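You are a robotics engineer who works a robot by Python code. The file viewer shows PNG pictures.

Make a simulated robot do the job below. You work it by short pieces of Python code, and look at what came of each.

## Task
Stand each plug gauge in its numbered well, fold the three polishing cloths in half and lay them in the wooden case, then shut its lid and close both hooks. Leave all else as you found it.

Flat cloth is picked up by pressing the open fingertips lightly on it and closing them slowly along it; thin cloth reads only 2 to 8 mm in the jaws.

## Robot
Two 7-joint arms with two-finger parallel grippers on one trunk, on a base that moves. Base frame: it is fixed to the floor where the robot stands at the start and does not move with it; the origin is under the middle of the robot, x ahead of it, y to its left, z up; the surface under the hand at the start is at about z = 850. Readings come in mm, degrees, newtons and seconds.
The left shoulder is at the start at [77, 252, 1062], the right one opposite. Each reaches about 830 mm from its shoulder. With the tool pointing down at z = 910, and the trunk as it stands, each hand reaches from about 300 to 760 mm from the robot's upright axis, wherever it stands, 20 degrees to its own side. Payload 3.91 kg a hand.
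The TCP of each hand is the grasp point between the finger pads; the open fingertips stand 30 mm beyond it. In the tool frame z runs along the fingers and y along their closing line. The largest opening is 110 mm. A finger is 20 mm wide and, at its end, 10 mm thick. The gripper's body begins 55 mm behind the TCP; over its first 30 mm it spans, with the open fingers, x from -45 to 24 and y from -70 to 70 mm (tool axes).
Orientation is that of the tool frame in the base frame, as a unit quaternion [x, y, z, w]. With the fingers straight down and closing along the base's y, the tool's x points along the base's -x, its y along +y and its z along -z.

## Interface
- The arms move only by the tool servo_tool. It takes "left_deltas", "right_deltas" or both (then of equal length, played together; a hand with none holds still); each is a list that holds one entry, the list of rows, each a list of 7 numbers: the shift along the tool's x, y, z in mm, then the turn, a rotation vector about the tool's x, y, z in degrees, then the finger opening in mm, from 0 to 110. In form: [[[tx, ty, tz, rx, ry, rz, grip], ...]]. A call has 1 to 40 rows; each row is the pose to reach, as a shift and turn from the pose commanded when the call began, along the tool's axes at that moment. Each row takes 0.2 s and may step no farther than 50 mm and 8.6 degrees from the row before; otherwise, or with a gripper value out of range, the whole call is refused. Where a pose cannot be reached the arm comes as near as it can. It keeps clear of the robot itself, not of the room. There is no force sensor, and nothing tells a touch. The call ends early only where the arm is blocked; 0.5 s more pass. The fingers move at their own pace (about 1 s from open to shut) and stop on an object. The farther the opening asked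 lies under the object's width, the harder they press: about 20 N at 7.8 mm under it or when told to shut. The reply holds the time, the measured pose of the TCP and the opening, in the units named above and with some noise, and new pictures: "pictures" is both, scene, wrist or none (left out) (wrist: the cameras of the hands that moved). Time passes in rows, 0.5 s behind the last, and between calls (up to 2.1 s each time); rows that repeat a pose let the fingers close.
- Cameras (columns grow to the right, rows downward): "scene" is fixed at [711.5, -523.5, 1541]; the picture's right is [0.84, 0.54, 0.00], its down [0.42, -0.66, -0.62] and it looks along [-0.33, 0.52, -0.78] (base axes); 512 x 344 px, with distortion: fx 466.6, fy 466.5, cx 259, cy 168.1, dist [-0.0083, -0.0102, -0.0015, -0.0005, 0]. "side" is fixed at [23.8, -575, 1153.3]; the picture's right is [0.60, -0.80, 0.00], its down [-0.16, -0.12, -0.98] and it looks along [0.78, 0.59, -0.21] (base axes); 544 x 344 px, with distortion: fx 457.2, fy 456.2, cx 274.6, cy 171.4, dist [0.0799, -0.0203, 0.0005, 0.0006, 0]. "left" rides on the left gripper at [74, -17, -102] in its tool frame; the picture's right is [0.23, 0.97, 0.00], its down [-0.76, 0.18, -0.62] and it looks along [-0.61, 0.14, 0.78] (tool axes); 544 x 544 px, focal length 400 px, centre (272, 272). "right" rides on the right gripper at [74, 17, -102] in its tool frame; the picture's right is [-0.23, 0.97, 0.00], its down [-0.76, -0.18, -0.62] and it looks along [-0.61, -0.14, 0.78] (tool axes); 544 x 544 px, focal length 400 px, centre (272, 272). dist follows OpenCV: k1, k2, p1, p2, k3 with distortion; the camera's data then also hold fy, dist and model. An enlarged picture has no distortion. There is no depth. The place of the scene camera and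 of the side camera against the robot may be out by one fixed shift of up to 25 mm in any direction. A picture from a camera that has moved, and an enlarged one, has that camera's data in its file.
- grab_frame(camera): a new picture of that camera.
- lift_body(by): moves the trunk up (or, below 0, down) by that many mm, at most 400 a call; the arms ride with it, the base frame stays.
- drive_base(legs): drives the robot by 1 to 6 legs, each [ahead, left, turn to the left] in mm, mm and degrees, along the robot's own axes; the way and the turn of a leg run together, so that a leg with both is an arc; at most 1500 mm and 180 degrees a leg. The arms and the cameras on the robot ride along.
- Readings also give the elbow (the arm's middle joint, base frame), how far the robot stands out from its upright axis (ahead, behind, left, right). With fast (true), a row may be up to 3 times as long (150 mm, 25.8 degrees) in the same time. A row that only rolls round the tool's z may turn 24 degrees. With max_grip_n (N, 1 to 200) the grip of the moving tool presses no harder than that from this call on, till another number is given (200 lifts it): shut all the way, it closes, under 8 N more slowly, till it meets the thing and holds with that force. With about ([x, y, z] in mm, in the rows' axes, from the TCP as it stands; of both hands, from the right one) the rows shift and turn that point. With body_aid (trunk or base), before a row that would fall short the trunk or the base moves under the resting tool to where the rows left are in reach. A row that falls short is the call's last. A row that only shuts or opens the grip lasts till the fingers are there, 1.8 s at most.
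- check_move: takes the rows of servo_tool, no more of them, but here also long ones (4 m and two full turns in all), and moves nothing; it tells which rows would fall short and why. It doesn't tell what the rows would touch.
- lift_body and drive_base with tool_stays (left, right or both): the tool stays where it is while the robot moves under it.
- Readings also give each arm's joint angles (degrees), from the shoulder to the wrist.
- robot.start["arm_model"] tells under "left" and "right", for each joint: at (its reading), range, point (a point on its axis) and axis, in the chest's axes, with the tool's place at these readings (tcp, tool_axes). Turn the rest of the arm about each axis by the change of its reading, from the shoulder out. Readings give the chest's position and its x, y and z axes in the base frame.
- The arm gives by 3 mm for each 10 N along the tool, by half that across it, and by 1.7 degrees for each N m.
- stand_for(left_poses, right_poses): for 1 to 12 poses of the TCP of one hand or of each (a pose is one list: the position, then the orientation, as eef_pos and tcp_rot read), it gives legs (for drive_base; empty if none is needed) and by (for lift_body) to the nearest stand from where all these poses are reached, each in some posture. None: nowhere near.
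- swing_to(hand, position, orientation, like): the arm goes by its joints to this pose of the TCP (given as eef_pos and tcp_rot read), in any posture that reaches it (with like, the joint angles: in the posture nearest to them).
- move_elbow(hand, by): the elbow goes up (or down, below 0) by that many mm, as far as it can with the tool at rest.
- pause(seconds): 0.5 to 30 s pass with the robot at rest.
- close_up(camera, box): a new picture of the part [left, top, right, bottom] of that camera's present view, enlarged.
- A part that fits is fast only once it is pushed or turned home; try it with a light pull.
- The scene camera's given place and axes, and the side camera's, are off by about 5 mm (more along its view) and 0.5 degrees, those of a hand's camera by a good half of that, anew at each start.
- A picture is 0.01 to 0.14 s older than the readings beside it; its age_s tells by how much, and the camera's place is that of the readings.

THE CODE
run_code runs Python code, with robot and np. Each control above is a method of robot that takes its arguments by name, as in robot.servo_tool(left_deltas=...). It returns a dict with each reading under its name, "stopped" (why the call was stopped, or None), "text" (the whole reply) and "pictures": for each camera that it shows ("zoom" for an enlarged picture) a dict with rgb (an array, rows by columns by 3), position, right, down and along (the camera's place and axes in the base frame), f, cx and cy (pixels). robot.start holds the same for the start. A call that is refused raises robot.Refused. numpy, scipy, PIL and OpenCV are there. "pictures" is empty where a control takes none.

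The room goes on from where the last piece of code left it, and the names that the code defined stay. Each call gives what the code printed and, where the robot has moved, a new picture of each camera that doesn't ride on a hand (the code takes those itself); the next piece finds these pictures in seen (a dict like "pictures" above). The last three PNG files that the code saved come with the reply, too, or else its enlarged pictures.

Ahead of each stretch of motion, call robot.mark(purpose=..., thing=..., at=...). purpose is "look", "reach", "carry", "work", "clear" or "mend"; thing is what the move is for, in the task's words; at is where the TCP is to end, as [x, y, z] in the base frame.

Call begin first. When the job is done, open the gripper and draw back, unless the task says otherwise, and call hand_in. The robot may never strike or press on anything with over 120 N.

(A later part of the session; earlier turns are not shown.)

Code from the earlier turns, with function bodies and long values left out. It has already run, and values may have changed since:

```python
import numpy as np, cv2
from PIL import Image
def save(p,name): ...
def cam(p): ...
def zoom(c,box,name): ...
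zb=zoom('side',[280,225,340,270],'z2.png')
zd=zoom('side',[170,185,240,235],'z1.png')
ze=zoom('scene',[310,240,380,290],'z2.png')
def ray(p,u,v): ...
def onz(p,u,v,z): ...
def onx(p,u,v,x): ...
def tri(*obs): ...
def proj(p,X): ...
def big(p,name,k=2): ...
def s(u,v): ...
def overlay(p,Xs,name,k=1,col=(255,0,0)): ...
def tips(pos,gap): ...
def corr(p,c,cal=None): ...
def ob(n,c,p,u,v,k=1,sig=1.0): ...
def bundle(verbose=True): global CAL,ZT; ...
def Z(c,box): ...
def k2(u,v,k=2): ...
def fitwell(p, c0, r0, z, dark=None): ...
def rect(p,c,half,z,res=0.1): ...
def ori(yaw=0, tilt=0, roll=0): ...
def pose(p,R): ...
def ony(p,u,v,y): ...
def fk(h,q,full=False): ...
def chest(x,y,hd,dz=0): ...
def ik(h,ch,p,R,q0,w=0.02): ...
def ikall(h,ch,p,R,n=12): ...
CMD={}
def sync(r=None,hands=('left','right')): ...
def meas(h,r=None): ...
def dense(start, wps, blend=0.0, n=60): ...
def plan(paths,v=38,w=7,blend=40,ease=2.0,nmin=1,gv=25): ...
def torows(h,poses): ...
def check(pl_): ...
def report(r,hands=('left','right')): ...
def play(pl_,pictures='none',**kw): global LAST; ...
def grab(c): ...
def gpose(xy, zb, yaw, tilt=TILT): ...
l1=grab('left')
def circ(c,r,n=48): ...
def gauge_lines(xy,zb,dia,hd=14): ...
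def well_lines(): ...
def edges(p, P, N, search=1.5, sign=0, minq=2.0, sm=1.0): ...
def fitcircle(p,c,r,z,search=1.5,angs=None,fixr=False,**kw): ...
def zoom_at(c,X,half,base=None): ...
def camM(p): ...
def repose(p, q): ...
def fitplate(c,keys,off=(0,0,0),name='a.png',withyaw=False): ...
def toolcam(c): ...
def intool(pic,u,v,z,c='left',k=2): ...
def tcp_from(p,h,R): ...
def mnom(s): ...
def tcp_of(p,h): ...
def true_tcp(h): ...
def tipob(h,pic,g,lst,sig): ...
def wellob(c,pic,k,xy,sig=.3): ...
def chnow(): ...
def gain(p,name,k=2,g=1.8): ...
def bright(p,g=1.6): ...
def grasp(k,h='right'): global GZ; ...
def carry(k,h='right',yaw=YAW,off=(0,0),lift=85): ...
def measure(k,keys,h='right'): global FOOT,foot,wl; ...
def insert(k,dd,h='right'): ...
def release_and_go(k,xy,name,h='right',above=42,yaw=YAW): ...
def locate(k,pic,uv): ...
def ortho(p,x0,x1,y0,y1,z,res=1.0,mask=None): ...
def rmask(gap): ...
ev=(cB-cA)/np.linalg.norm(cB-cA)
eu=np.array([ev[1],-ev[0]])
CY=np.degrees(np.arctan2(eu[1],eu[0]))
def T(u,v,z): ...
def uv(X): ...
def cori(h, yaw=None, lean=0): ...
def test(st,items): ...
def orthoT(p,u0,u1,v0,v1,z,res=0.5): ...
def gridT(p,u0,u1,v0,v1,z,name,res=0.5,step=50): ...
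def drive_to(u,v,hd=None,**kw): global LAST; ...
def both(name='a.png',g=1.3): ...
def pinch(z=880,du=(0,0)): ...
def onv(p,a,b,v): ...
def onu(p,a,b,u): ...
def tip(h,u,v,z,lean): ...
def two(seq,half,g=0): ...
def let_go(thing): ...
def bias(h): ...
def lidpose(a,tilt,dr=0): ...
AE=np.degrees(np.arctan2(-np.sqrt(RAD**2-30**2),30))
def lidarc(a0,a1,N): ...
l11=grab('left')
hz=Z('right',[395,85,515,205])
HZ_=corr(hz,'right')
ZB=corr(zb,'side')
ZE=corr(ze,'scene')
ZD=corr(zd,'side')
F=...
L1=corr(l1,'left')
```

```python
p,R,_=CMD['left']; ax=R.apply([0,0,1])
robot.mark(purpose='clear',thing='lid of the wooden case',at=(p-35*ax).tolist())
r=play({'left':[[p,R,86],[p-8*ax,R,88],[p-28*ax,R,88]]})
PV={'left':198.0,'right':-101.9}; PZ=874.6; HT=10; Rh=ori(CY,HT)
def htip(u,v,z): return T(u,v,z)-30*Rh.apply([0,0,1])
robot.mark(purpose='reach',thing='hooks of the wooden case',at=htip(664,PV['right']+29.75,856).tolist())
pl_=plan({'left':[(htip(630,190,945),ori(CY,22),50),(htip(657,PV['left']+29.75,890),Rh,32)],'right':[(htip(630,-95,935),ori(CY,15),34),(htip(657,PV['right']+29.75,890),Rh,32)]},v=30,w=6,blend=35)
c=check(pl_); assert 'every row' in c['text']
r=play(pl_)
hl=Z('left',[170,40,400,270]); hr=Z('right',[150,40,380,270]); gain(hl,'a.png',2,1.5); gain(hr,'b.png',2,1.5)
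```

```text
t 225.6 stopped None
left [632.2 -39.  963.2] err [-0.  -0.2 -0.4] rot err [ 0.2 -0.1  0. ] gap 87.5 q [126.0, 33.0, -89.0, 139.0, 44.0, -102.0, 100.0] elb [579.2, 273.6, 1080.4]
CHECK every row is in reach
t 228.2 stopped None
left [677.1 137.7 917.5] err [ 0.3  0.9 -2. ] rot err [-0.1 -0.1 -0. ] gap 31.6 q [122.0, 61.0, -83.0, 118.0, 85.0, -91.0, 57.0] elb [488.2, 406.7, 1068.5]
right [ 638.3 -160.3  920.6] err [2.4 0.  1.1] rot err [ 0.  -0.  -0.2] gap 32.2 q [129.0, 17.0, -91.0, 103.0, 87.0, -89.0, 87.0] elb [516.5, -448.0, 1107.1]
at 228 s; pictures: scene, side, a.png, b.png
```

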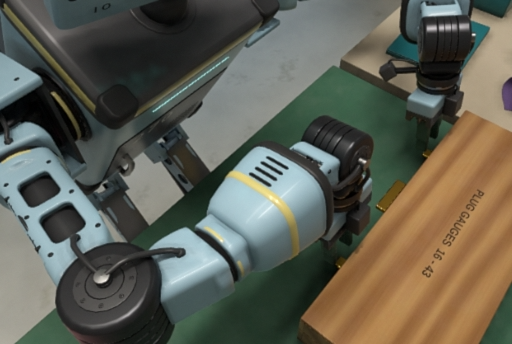

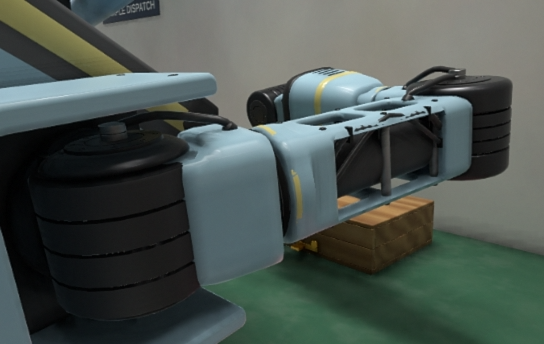

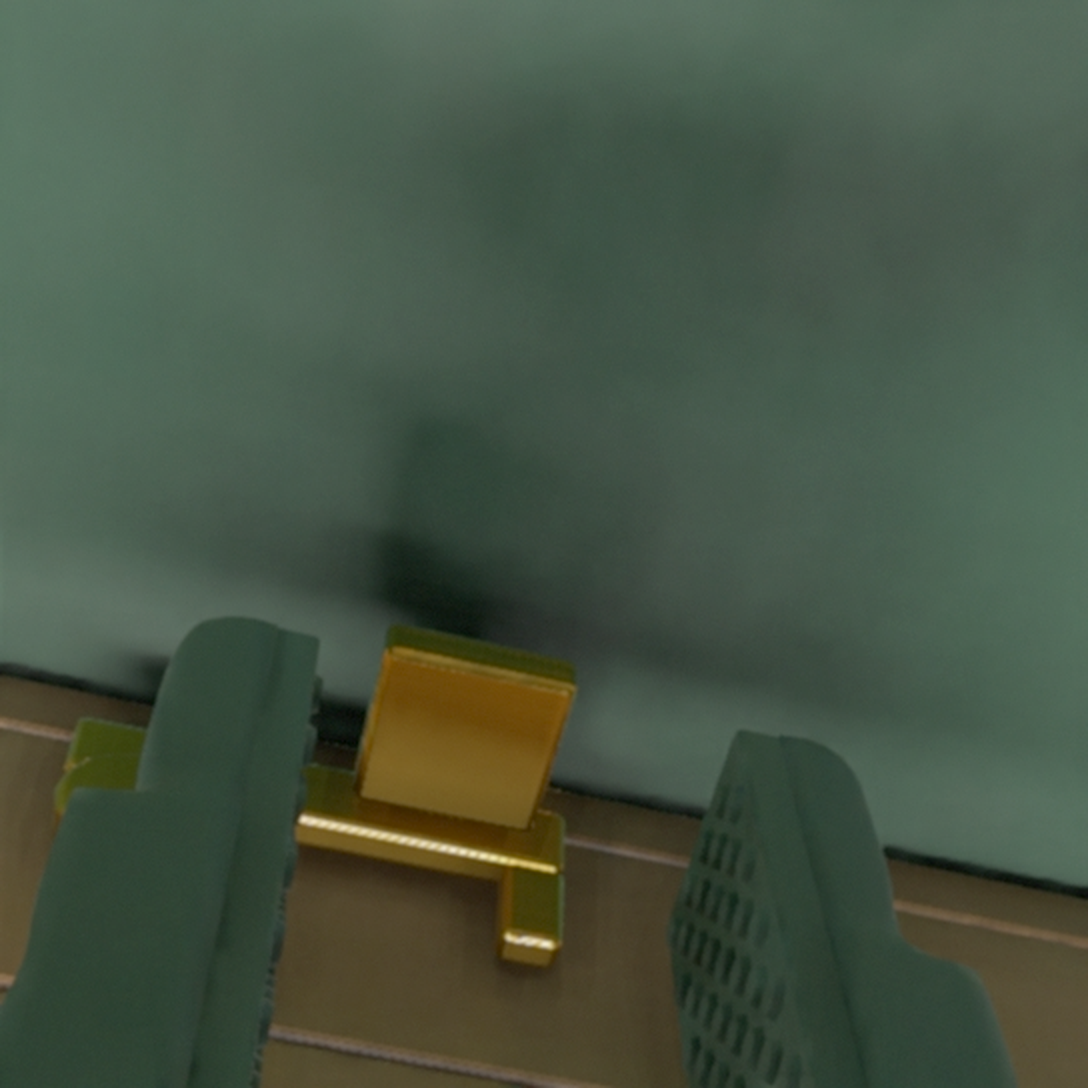

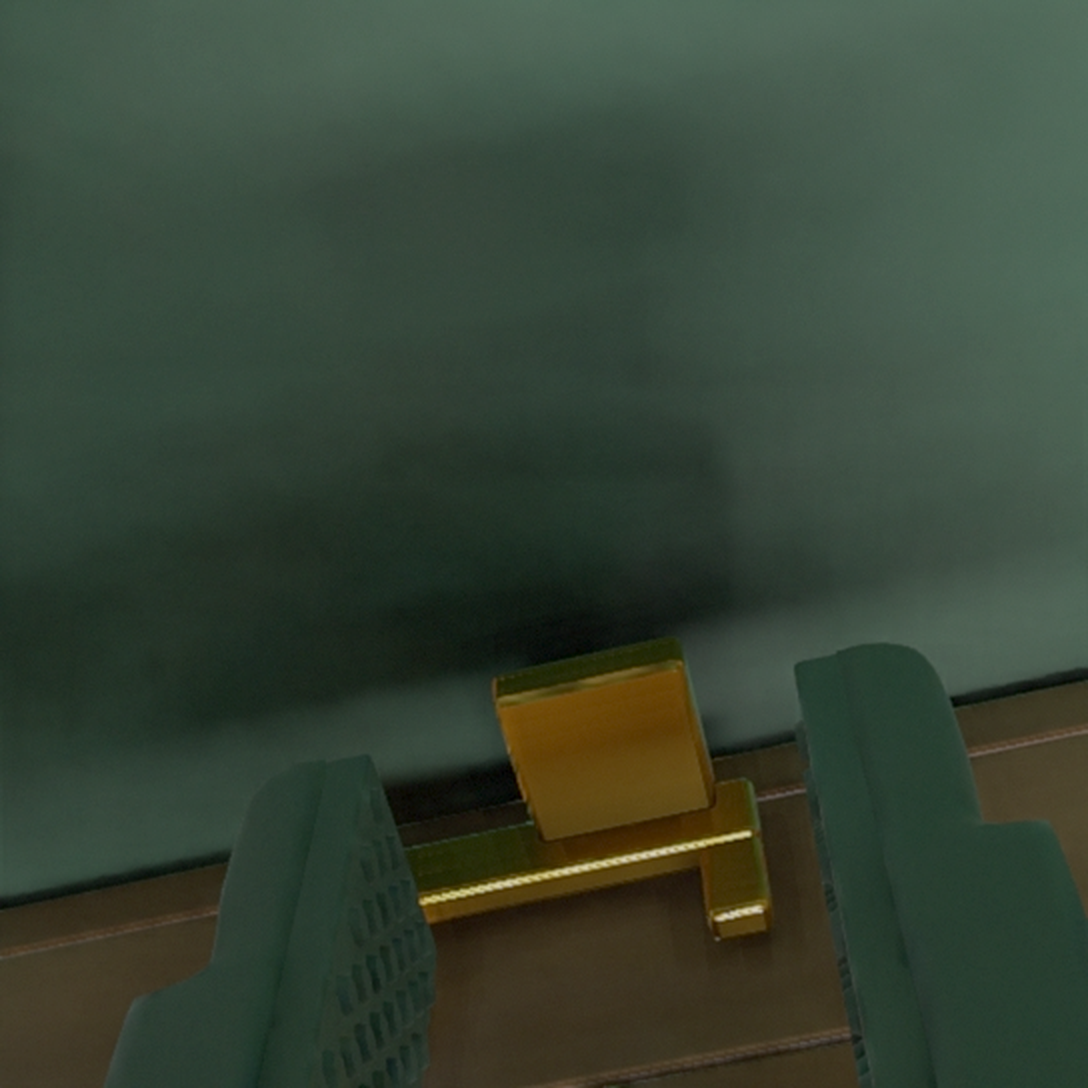

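```python
REL={}
for h,pic,qs_ in (('left',hl,((387,648),(577,686),(358,797),(530,829))),('right',hr,((496,701),(683,658),(541,841),(715,805)))):
    C=corr(pic,h); P,Rt=tcp_of(pic,h); tp=uv(P+30*Rt.apply([0,0,1])); X=[uv(onz(C,*k2(*q),866.3)) for q in qs_]
    print(h,'tip',tp,'cmd tip',uv(CMD[h][0]+30*Rh.apply([0,0,1])),'eef tip',uv(meas(h)[0]+30*Rh.apply([0,0,1])),X)
    REL[h]=np.array([(X[0][0]+X[1][0])/2,np.mean([x[1] for x in X]),866.3])-tp; print('  tab front centre rel. tip',REL[h])
```

```text
left tip [657.6 228.8 888.1] cmd tip [657.  227.7 890. ] eef tip [657.2 228.7 888. ] [array([661.4, 218.3, 866.3]), array([661.1, 235.7, 866.3]), array([678.8, 218.7, 866.3]), array([678.5, 235.6, 866.3])]
  tab front centre rel. tip [  3.7  -1.7 -21.8]
right tip [659.4 -70.9 888.9] cmd tip [657.  -72.1 890. ] eef tip [659.4 -71.8 891.1] [array([662.5, -80.6, 866.3]), array([662.3, -63.3, 866.3]), array([679.6, -80.6, 866.3]), array([679.6, -63.5, 866.3])]
  tab front centre rel. tip [  3.   -1.  -22.6]
at 228 s; pictures: none, as the robot has not moved
```

```python
D={'left':T(5.9,-1.5,-32.5),'right':T(5.4,-0.9,-33.8)}
pl_=plan({h:[(CMD[h][0]+D[h],Rh,28)] for h in CMD},v=10,gv=10,ease=2)
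r=play(pl_)
hl=Z('left',[170,90,400,320]); hr=Z('right',[150,90,380,320])
Image.fromarray(np.hstack([bright(hl)['rgb'],bright(hr)['rgb']])).save('a.png')
big(Z('side',[275,215,345,275]),'b.png'); big(Z('scene',[395,125,455,185]),'c.png')
```

```text
t 230.1 stopped None
left [684.2 134.6 885. ] err [ 1.8  0.1 -2. ] rot err [-0.1 -0.1 -0. ] gap 29.3 q [118.0, 60.0, -84.0, 118.0, 81.0, -88.0, 57.0] elb [491.6, 403.5, 1054.8]
right [ 641.3 -161.9  884.1] err [ 0.2  0.1 -1.6] rot err [ 0.  -0.  -0.2] gap 27.7 q [126.0, 17.0, -93.0, 103.0, 83.0, -87.0, 87.0] elb [516.4, -451.1, 1085.5]
at 230 s; pictures: scene, side, a.png, b.png, c.png
```

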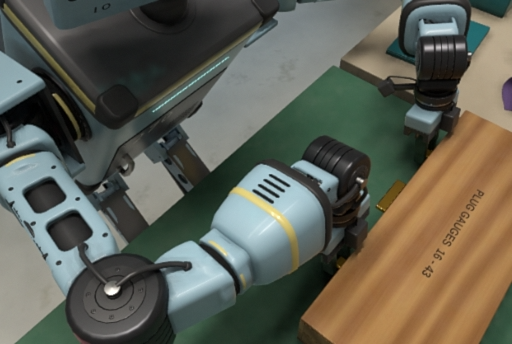

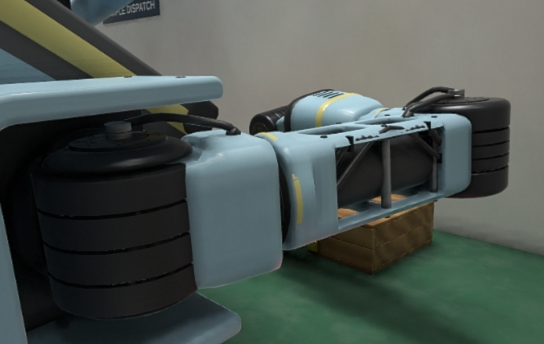

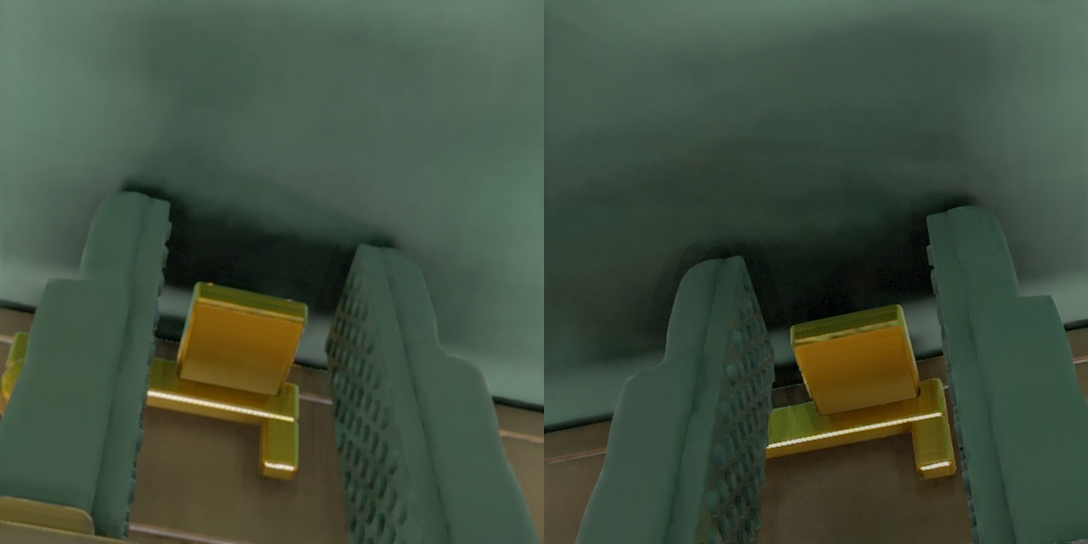

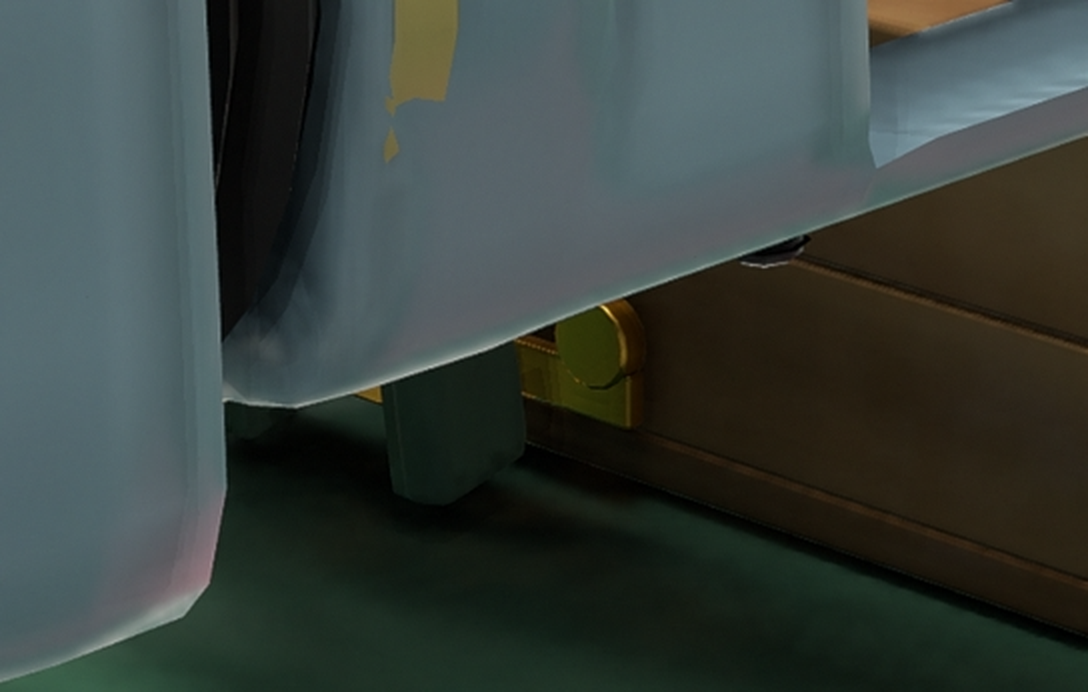

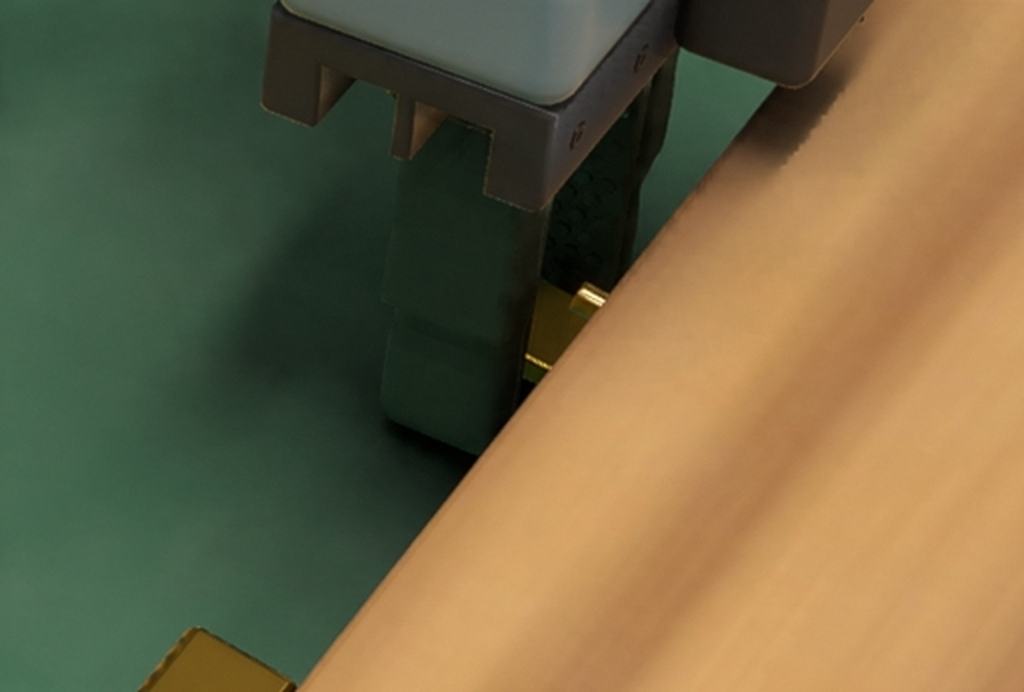

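```python
OFF={}
for h,pic,qs_ in (('left',hl,((192,300),(306,323),(177,376),(279,395))),('right',hr,((792+0-544,345),(904-544,322),(821-544,415),(920-544,397)))):
    C=corr(pic,h); P,Rt=tcp_of(pic,h); tp=uv(P+30*Rt.apply([0,0,1])); X=[uv(onz(C,*q,866.3)) for q in qs_]
    rel=np.array([(X[0][0]+X[1][0])/2,np.mean([x[1] for x in X]),866.3])-tp; OFF[h]=rel[1]; print(h,'tip',tp,'tab rel',rel)
def hookpath(h,th):
    t=np.radians(np.array(th,float)); dv=29.75*np.cos(t)+10.25*np.sin(t)-29.75
    zo=38.5*np.sin(t)-12.3*np.cos(t)+12.3; dz=np.where(zo<36,zo,36+(zo-36)*.55)
    return [[HB[h]+T(0,a,b),Rh,0] for a,b in zip(dv,dz)]
HB={h:CMD[h][0]+T(0,OFF[h],0) for h in CMD}
robot.mark(purpose='work',thing='right hook of the wooden case',at=hookpath('right',[90])[0][0].tolist())
r=play({'right':[[HB['right'],Rh,0]]*3},max_grip_n=10)
assert 14<r['right_finger_gap']<20
r=play({'right':hookpath('right',[3,9,17,26,35,43,48])})
gain(Z('right',[150,90,380,320]),'a.png',2,1.5)
```

```text
left tip [663.5 227.2 856.6] tab rel [-1.6 -0.1  9.7]
right tip [662.7 -72.2 855.8] tab rel [-0.  -0.2 10.5]
t 231.5 stopped None
right [ 641.2 -162.7  885.4] err [ 0.1 -0.5 -0.3] rot err [ 0.  -0.  -0.2] gap 17.6 q [126.0, 17.0, -93.0, 103.0, 83.0, -87.0, 87.0] elb [516.4, -451.1, 1085.5]
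t 233.7 stopped None
right [ 640.6 -162.1  920.8] err [-0.2  2.3  2.4] rot err [0.1 0.1 0.2] gap 9.8 q [128.0, 17.0, -90.0, 102.0, 86.0, -90.0, 85.0] elb [514.5, -451.0, 1101.8]
at 234 s; pictures: scene, side, a.png
```

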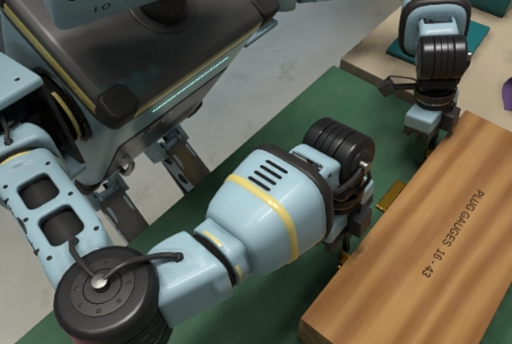

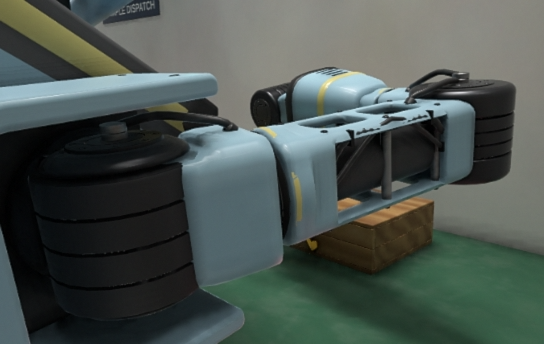

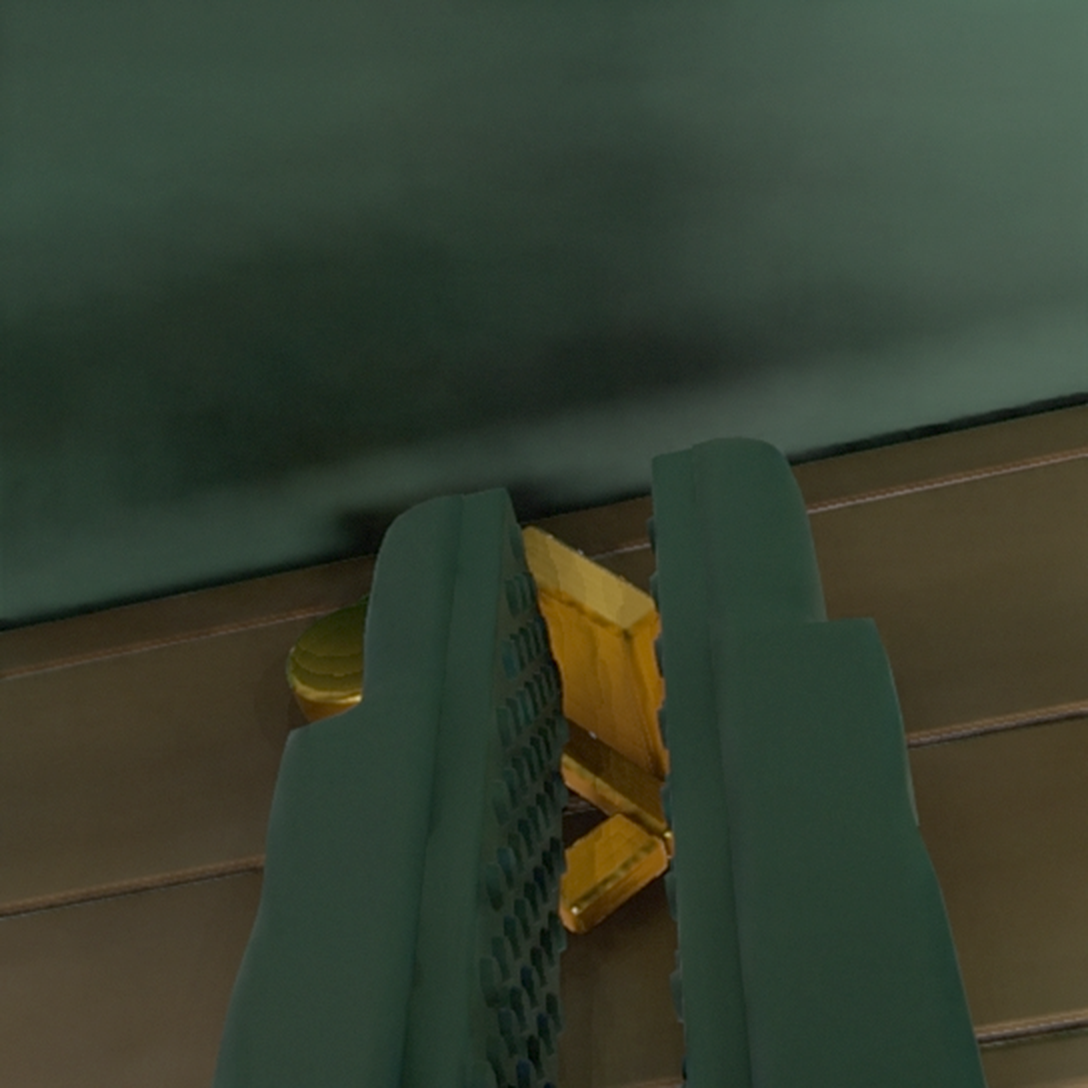

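```python
def hookend(h): return [[HB[h]+T(0,a,b),Rh,0] for a,b in ((-4.6,35),(-8,37),(-12,38.3),(-16,39),(-19,39.3),(-20.3,39.3))]
r=play({'right':hookend('right')})
gain(Z('right',[150,90,380,320]),'a.png',2,1.5); big(Z('side',[275,205,345,265]),'b.png')
```

```text
t 235.2 stopped None
right [ 638.1 -181.5  926.6] err [-0.2  0.8  1.6] rot err [ 0.1  0.1 -0.1] gap 4.9 q [129.0, 20.0, -89.0, 105.0, 87.0, -90.0, 85.0] elb [508.8, -471.6, 1102.8]
at 235 s; pictures: scene, side, a.png, b.png
```

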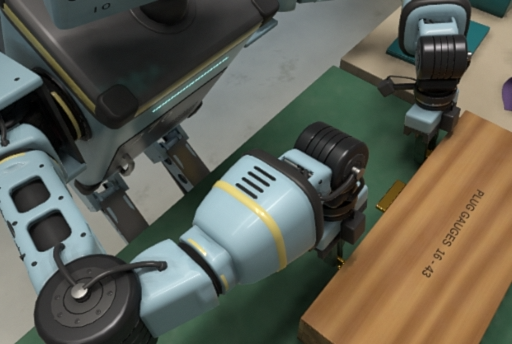

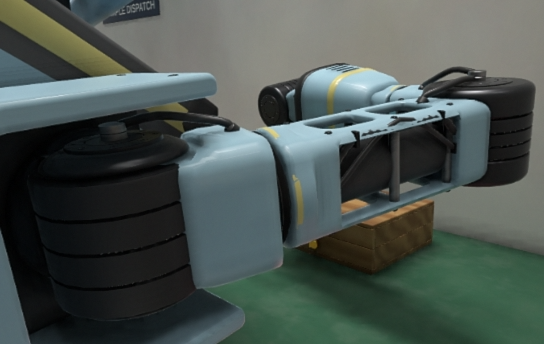

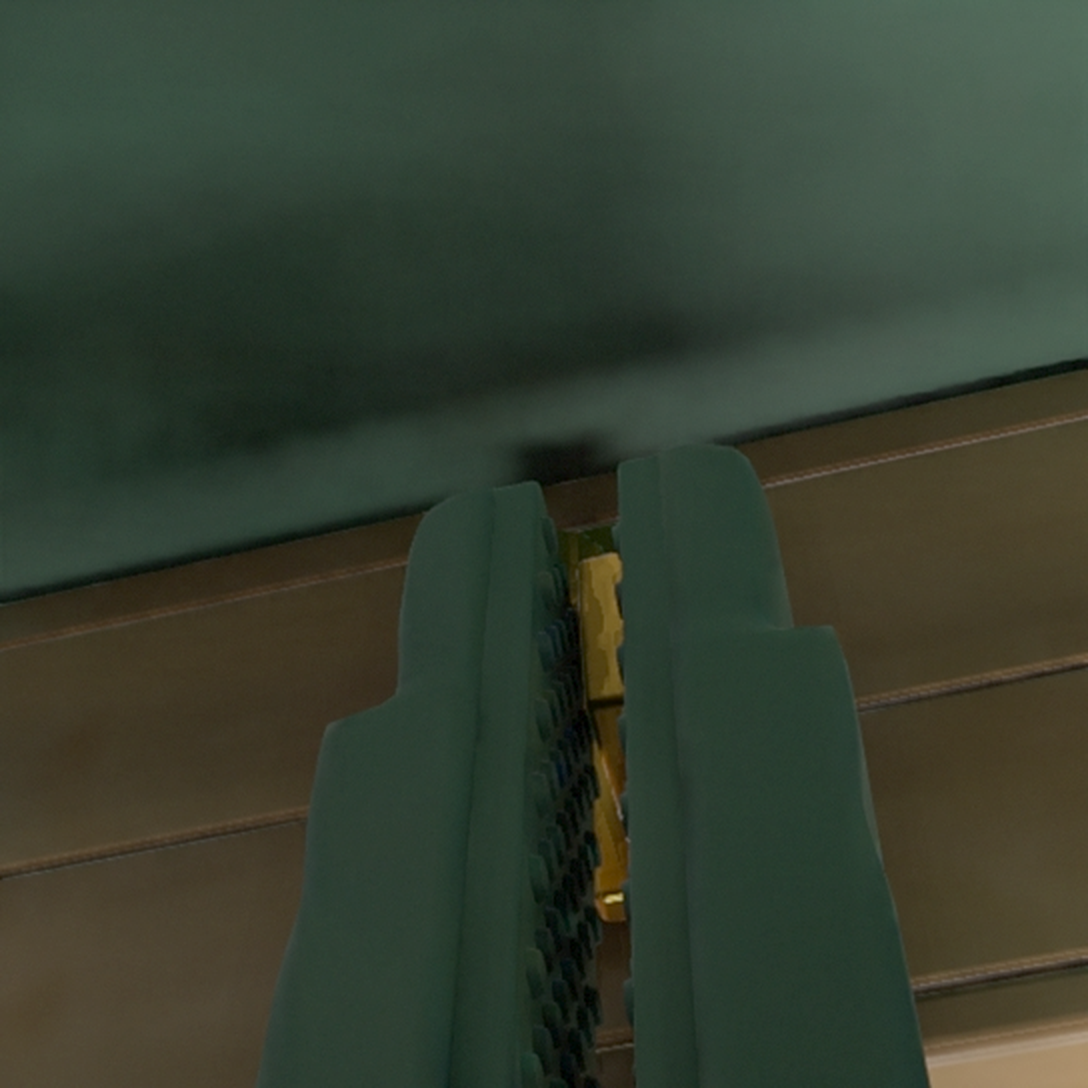

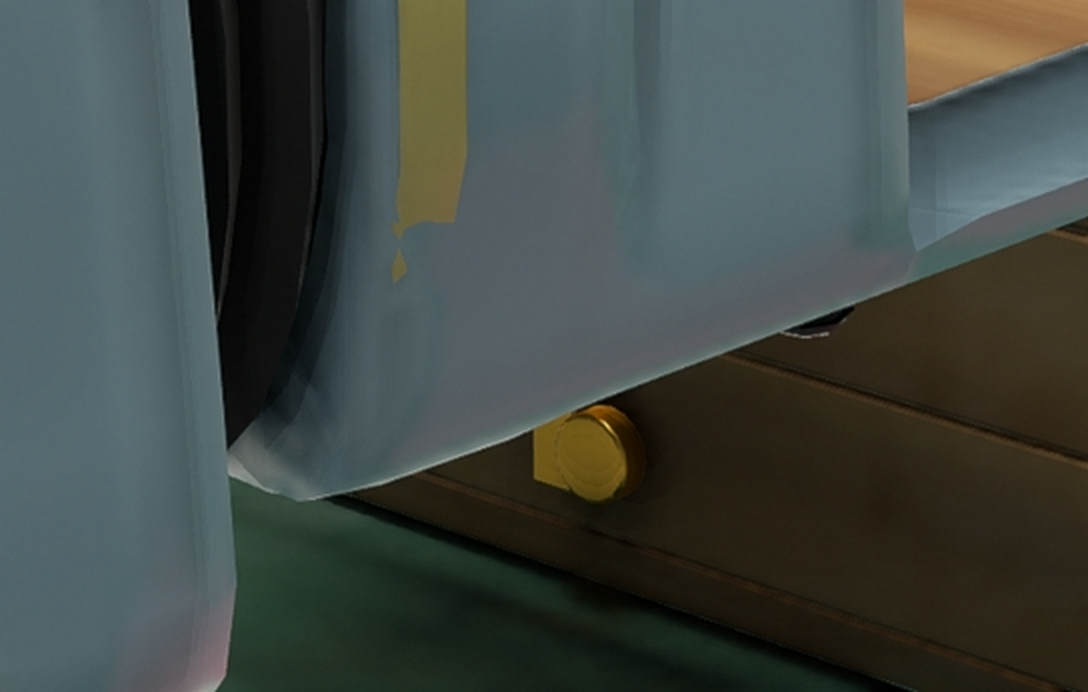

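```python
def unhook(h,name,dv):
    p,R,_=CMD[h]
    end=p+T(-70,dv,45)
    robot.mark(purpose='clear',thing=name,at=end.tolist())
    pl_=[[p,R,18],[p,R,18],[p+T(-7,0,1),R,18],[p+T(-22,0,6),R,22],[p+T(-44,dv*.4,20),R,45],[p+T(-62,dv*.8,37),R,70],[end,R,80]]
    return play({h:pl_},max_grip_n=200)
r=unhook('right','right hook of the wooden case',-10)
gain(zoom_at('right',T(680,-98,892),70),'a.png',2,1.5)
robot.mark(purpose='work',thing='left hook of the wooden case',at=hookend('left')[-1][0].tolist())
r=play({'left':[[HB['left'],Rh,0]]*3},max_grip_n=10)
assert 14<r['left_finger_gap']<20
r=play({'left':hookpath('left',[3,9,17,26,35,43,48])+hookend('left')})
gain(Z('left',[170,90,400,320]),'b.png',2,1.5); big(Z('scene',[395,115,455,175]),'c.png')
```

```text
t 237.3 stopped None
right [ 569.2 -182.6  969. ] err [ 1.6  0.1 -1. ] rot err [ 0.2 -0.1 -0.1] gap 79.9 q [134.0, 23.0, -86.0, 118.0, 94.0, -94.0, 95.0] elb [497.0, -482.7, 1135.6]
t 238.7 stopped None
left [684.2 134.5 885.3] err [ 1.8  0.1 -1.7] rot err [-0.1 -0.2 -0. ] gap 17.8 q [119.0, 60.0, -85.0, 118.0, 81.0, -87.0, 57.0] elb [492.1, 405.0, 1057.5]
t 241.6 stopped None
left [679.5 116.4 928.8] err [-0.1  2.1  2.5] rot err [ 0.1 -0.2  0.2] gap 4.8 q [123.0, 57.0, -82.0, 117.0, 85.0, -93.0, 60.0] elb [507.4, 391.8, 1070.4]
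at 242 s; pictures: scene, side, a.png, b.png, c.png
```

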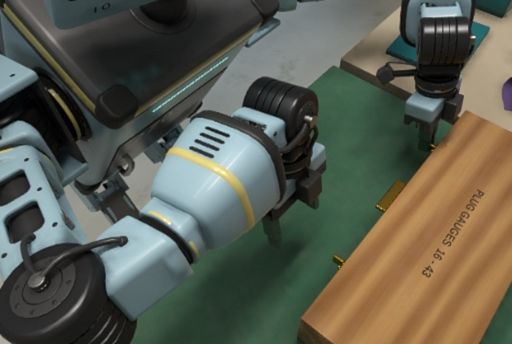

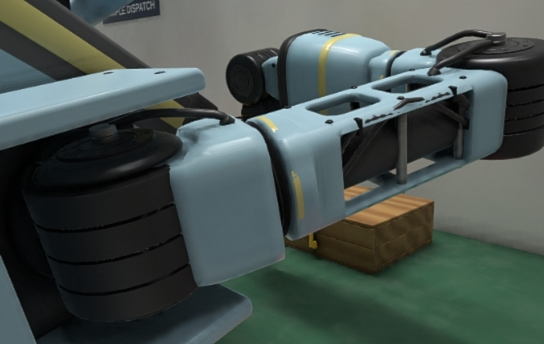

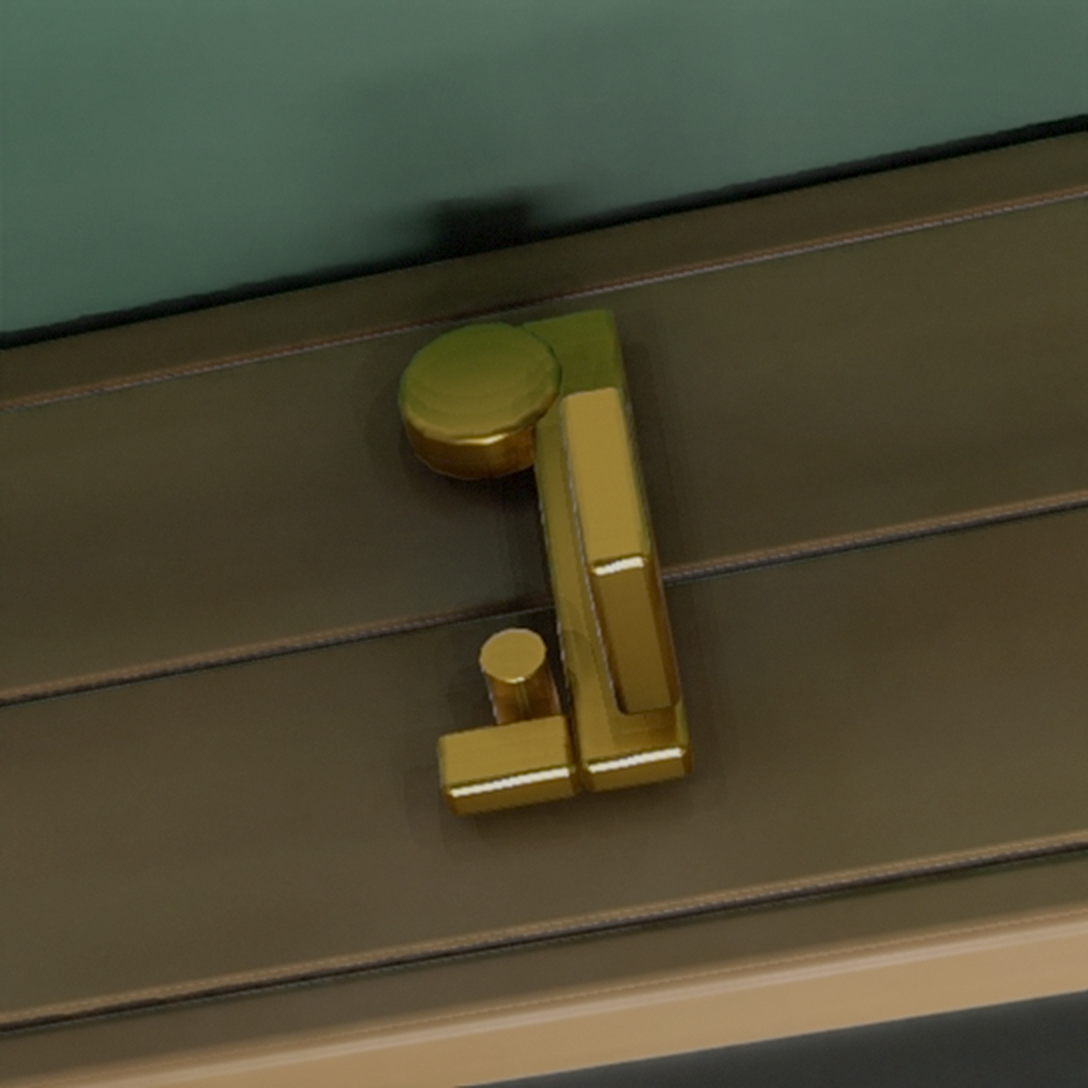

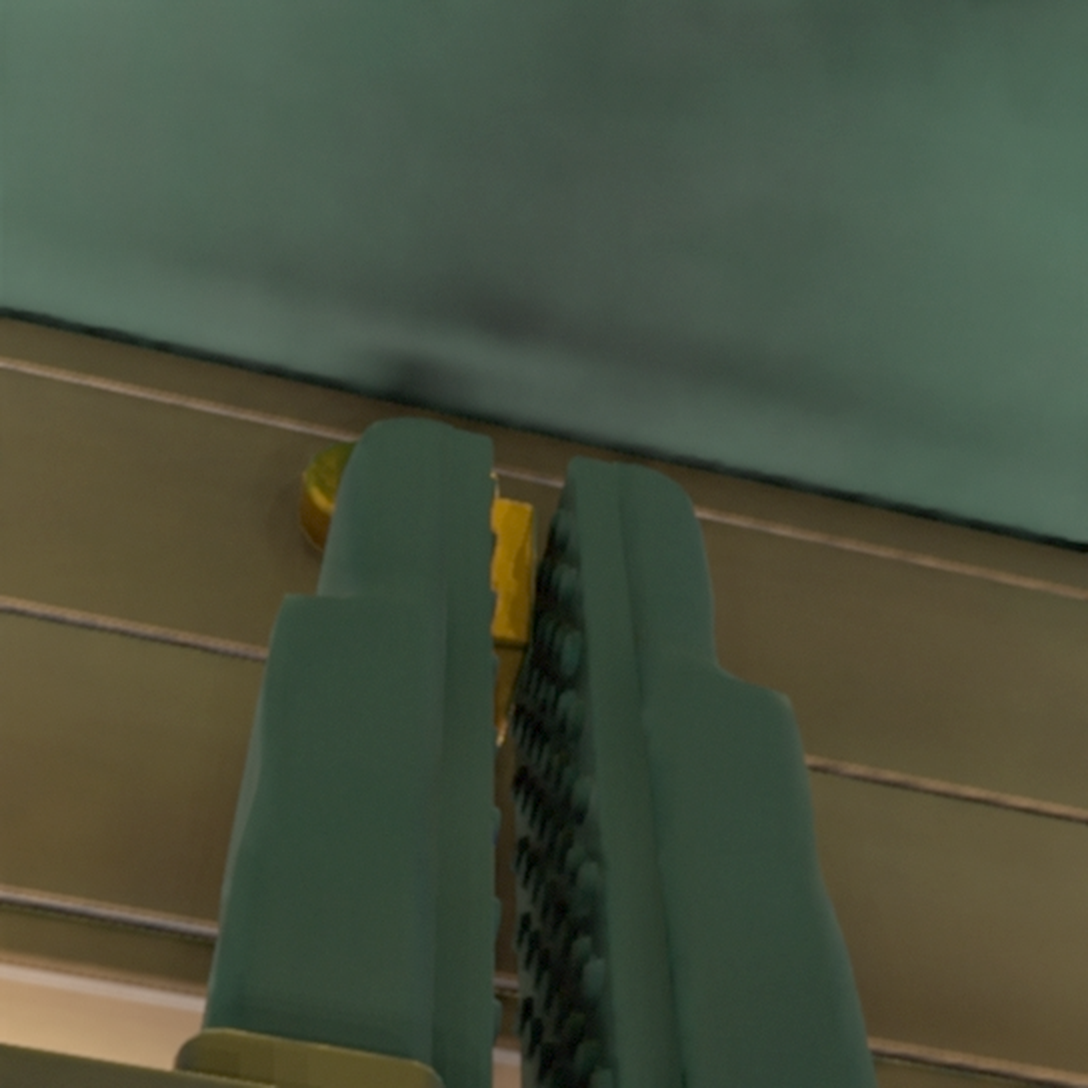

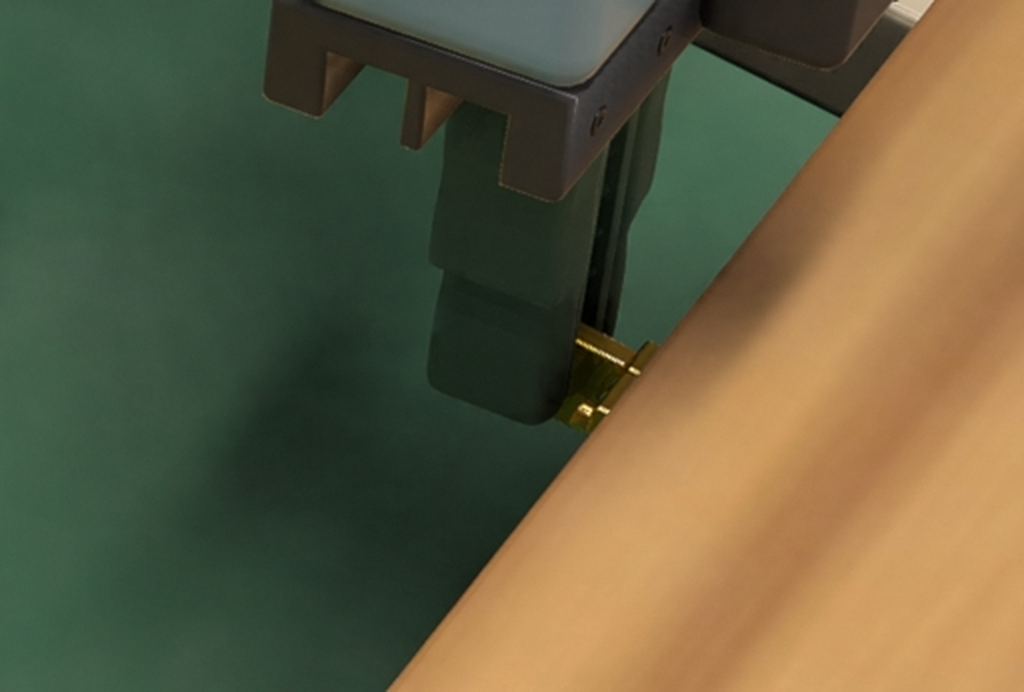

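```python
r=unhook('left','left hook of the wooden case',0)
a=zoom_at('left',T(680,202,892),70); b=zoom_at('right',T(680,-98,892),70)
def face(p,c,v0,u=680,res=.1):
    C=corr(p,c); vs=np.arange(v0+30,v0-25,-res); zs=np.arange(925,860,-res); Zg,V=np.meshgrid(zs,vs,indexing='ij')
    P=np.stack([u*eu[0]+V*ev[0],u*eu[1]+V*ev[1],Zg],-1).reshape(-1,3); q=proj(C,P).T.reshape(*V.shape,2).astype(np.float32)
    return cv2.remap(bright(p)['rgb'],q[...,0],q[...,1],cv2.INTER_LINEAR)
Image.fromarray(np.hstack([face(a,'left',198),face(b,'right',-102)])).save('a.png')
both('b.png')
```

```text
t 243.7 stopped None
left [610.4 123.  970.6] err [ 0.1 -0.8 -0.7] rot err [ 0.1 -0.   0.2] gap 79.5 q [130.0, 62.0, -79.0, 130.0, 95.0, -98.0, 68.0] elb [482.7, 414.6, 1093.2]
at 244 s; pictures: scene, side, a.png, b.png
```

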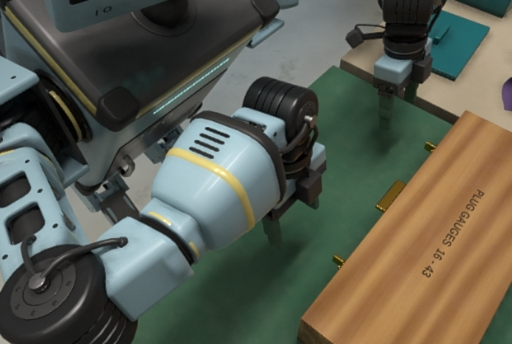

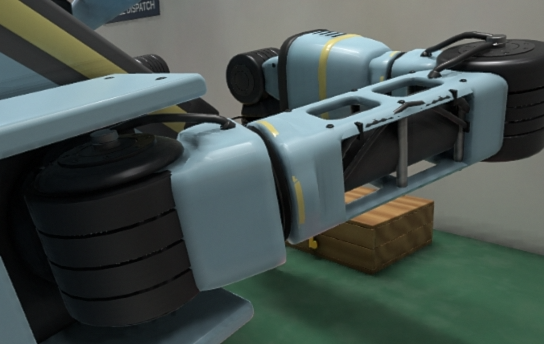

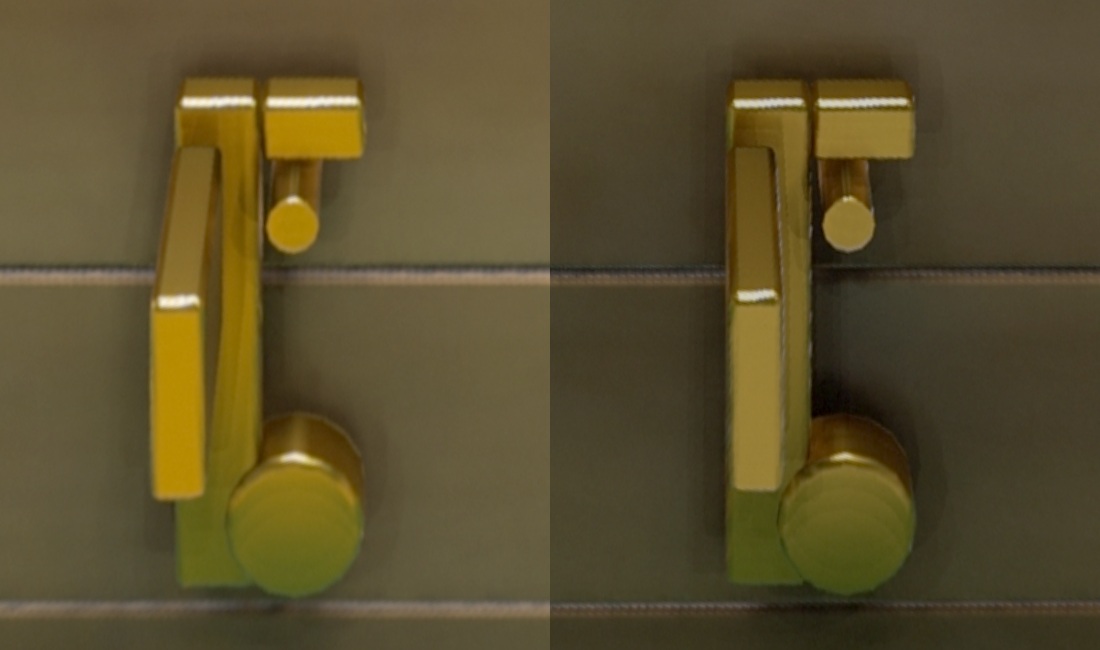

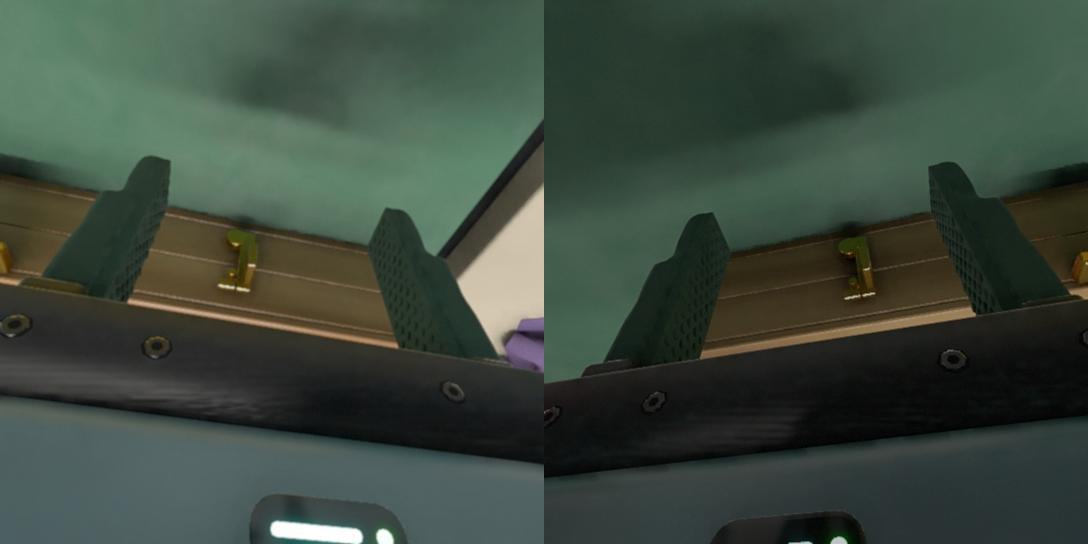

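Request:
hand_in()

```text
Handed in.
```

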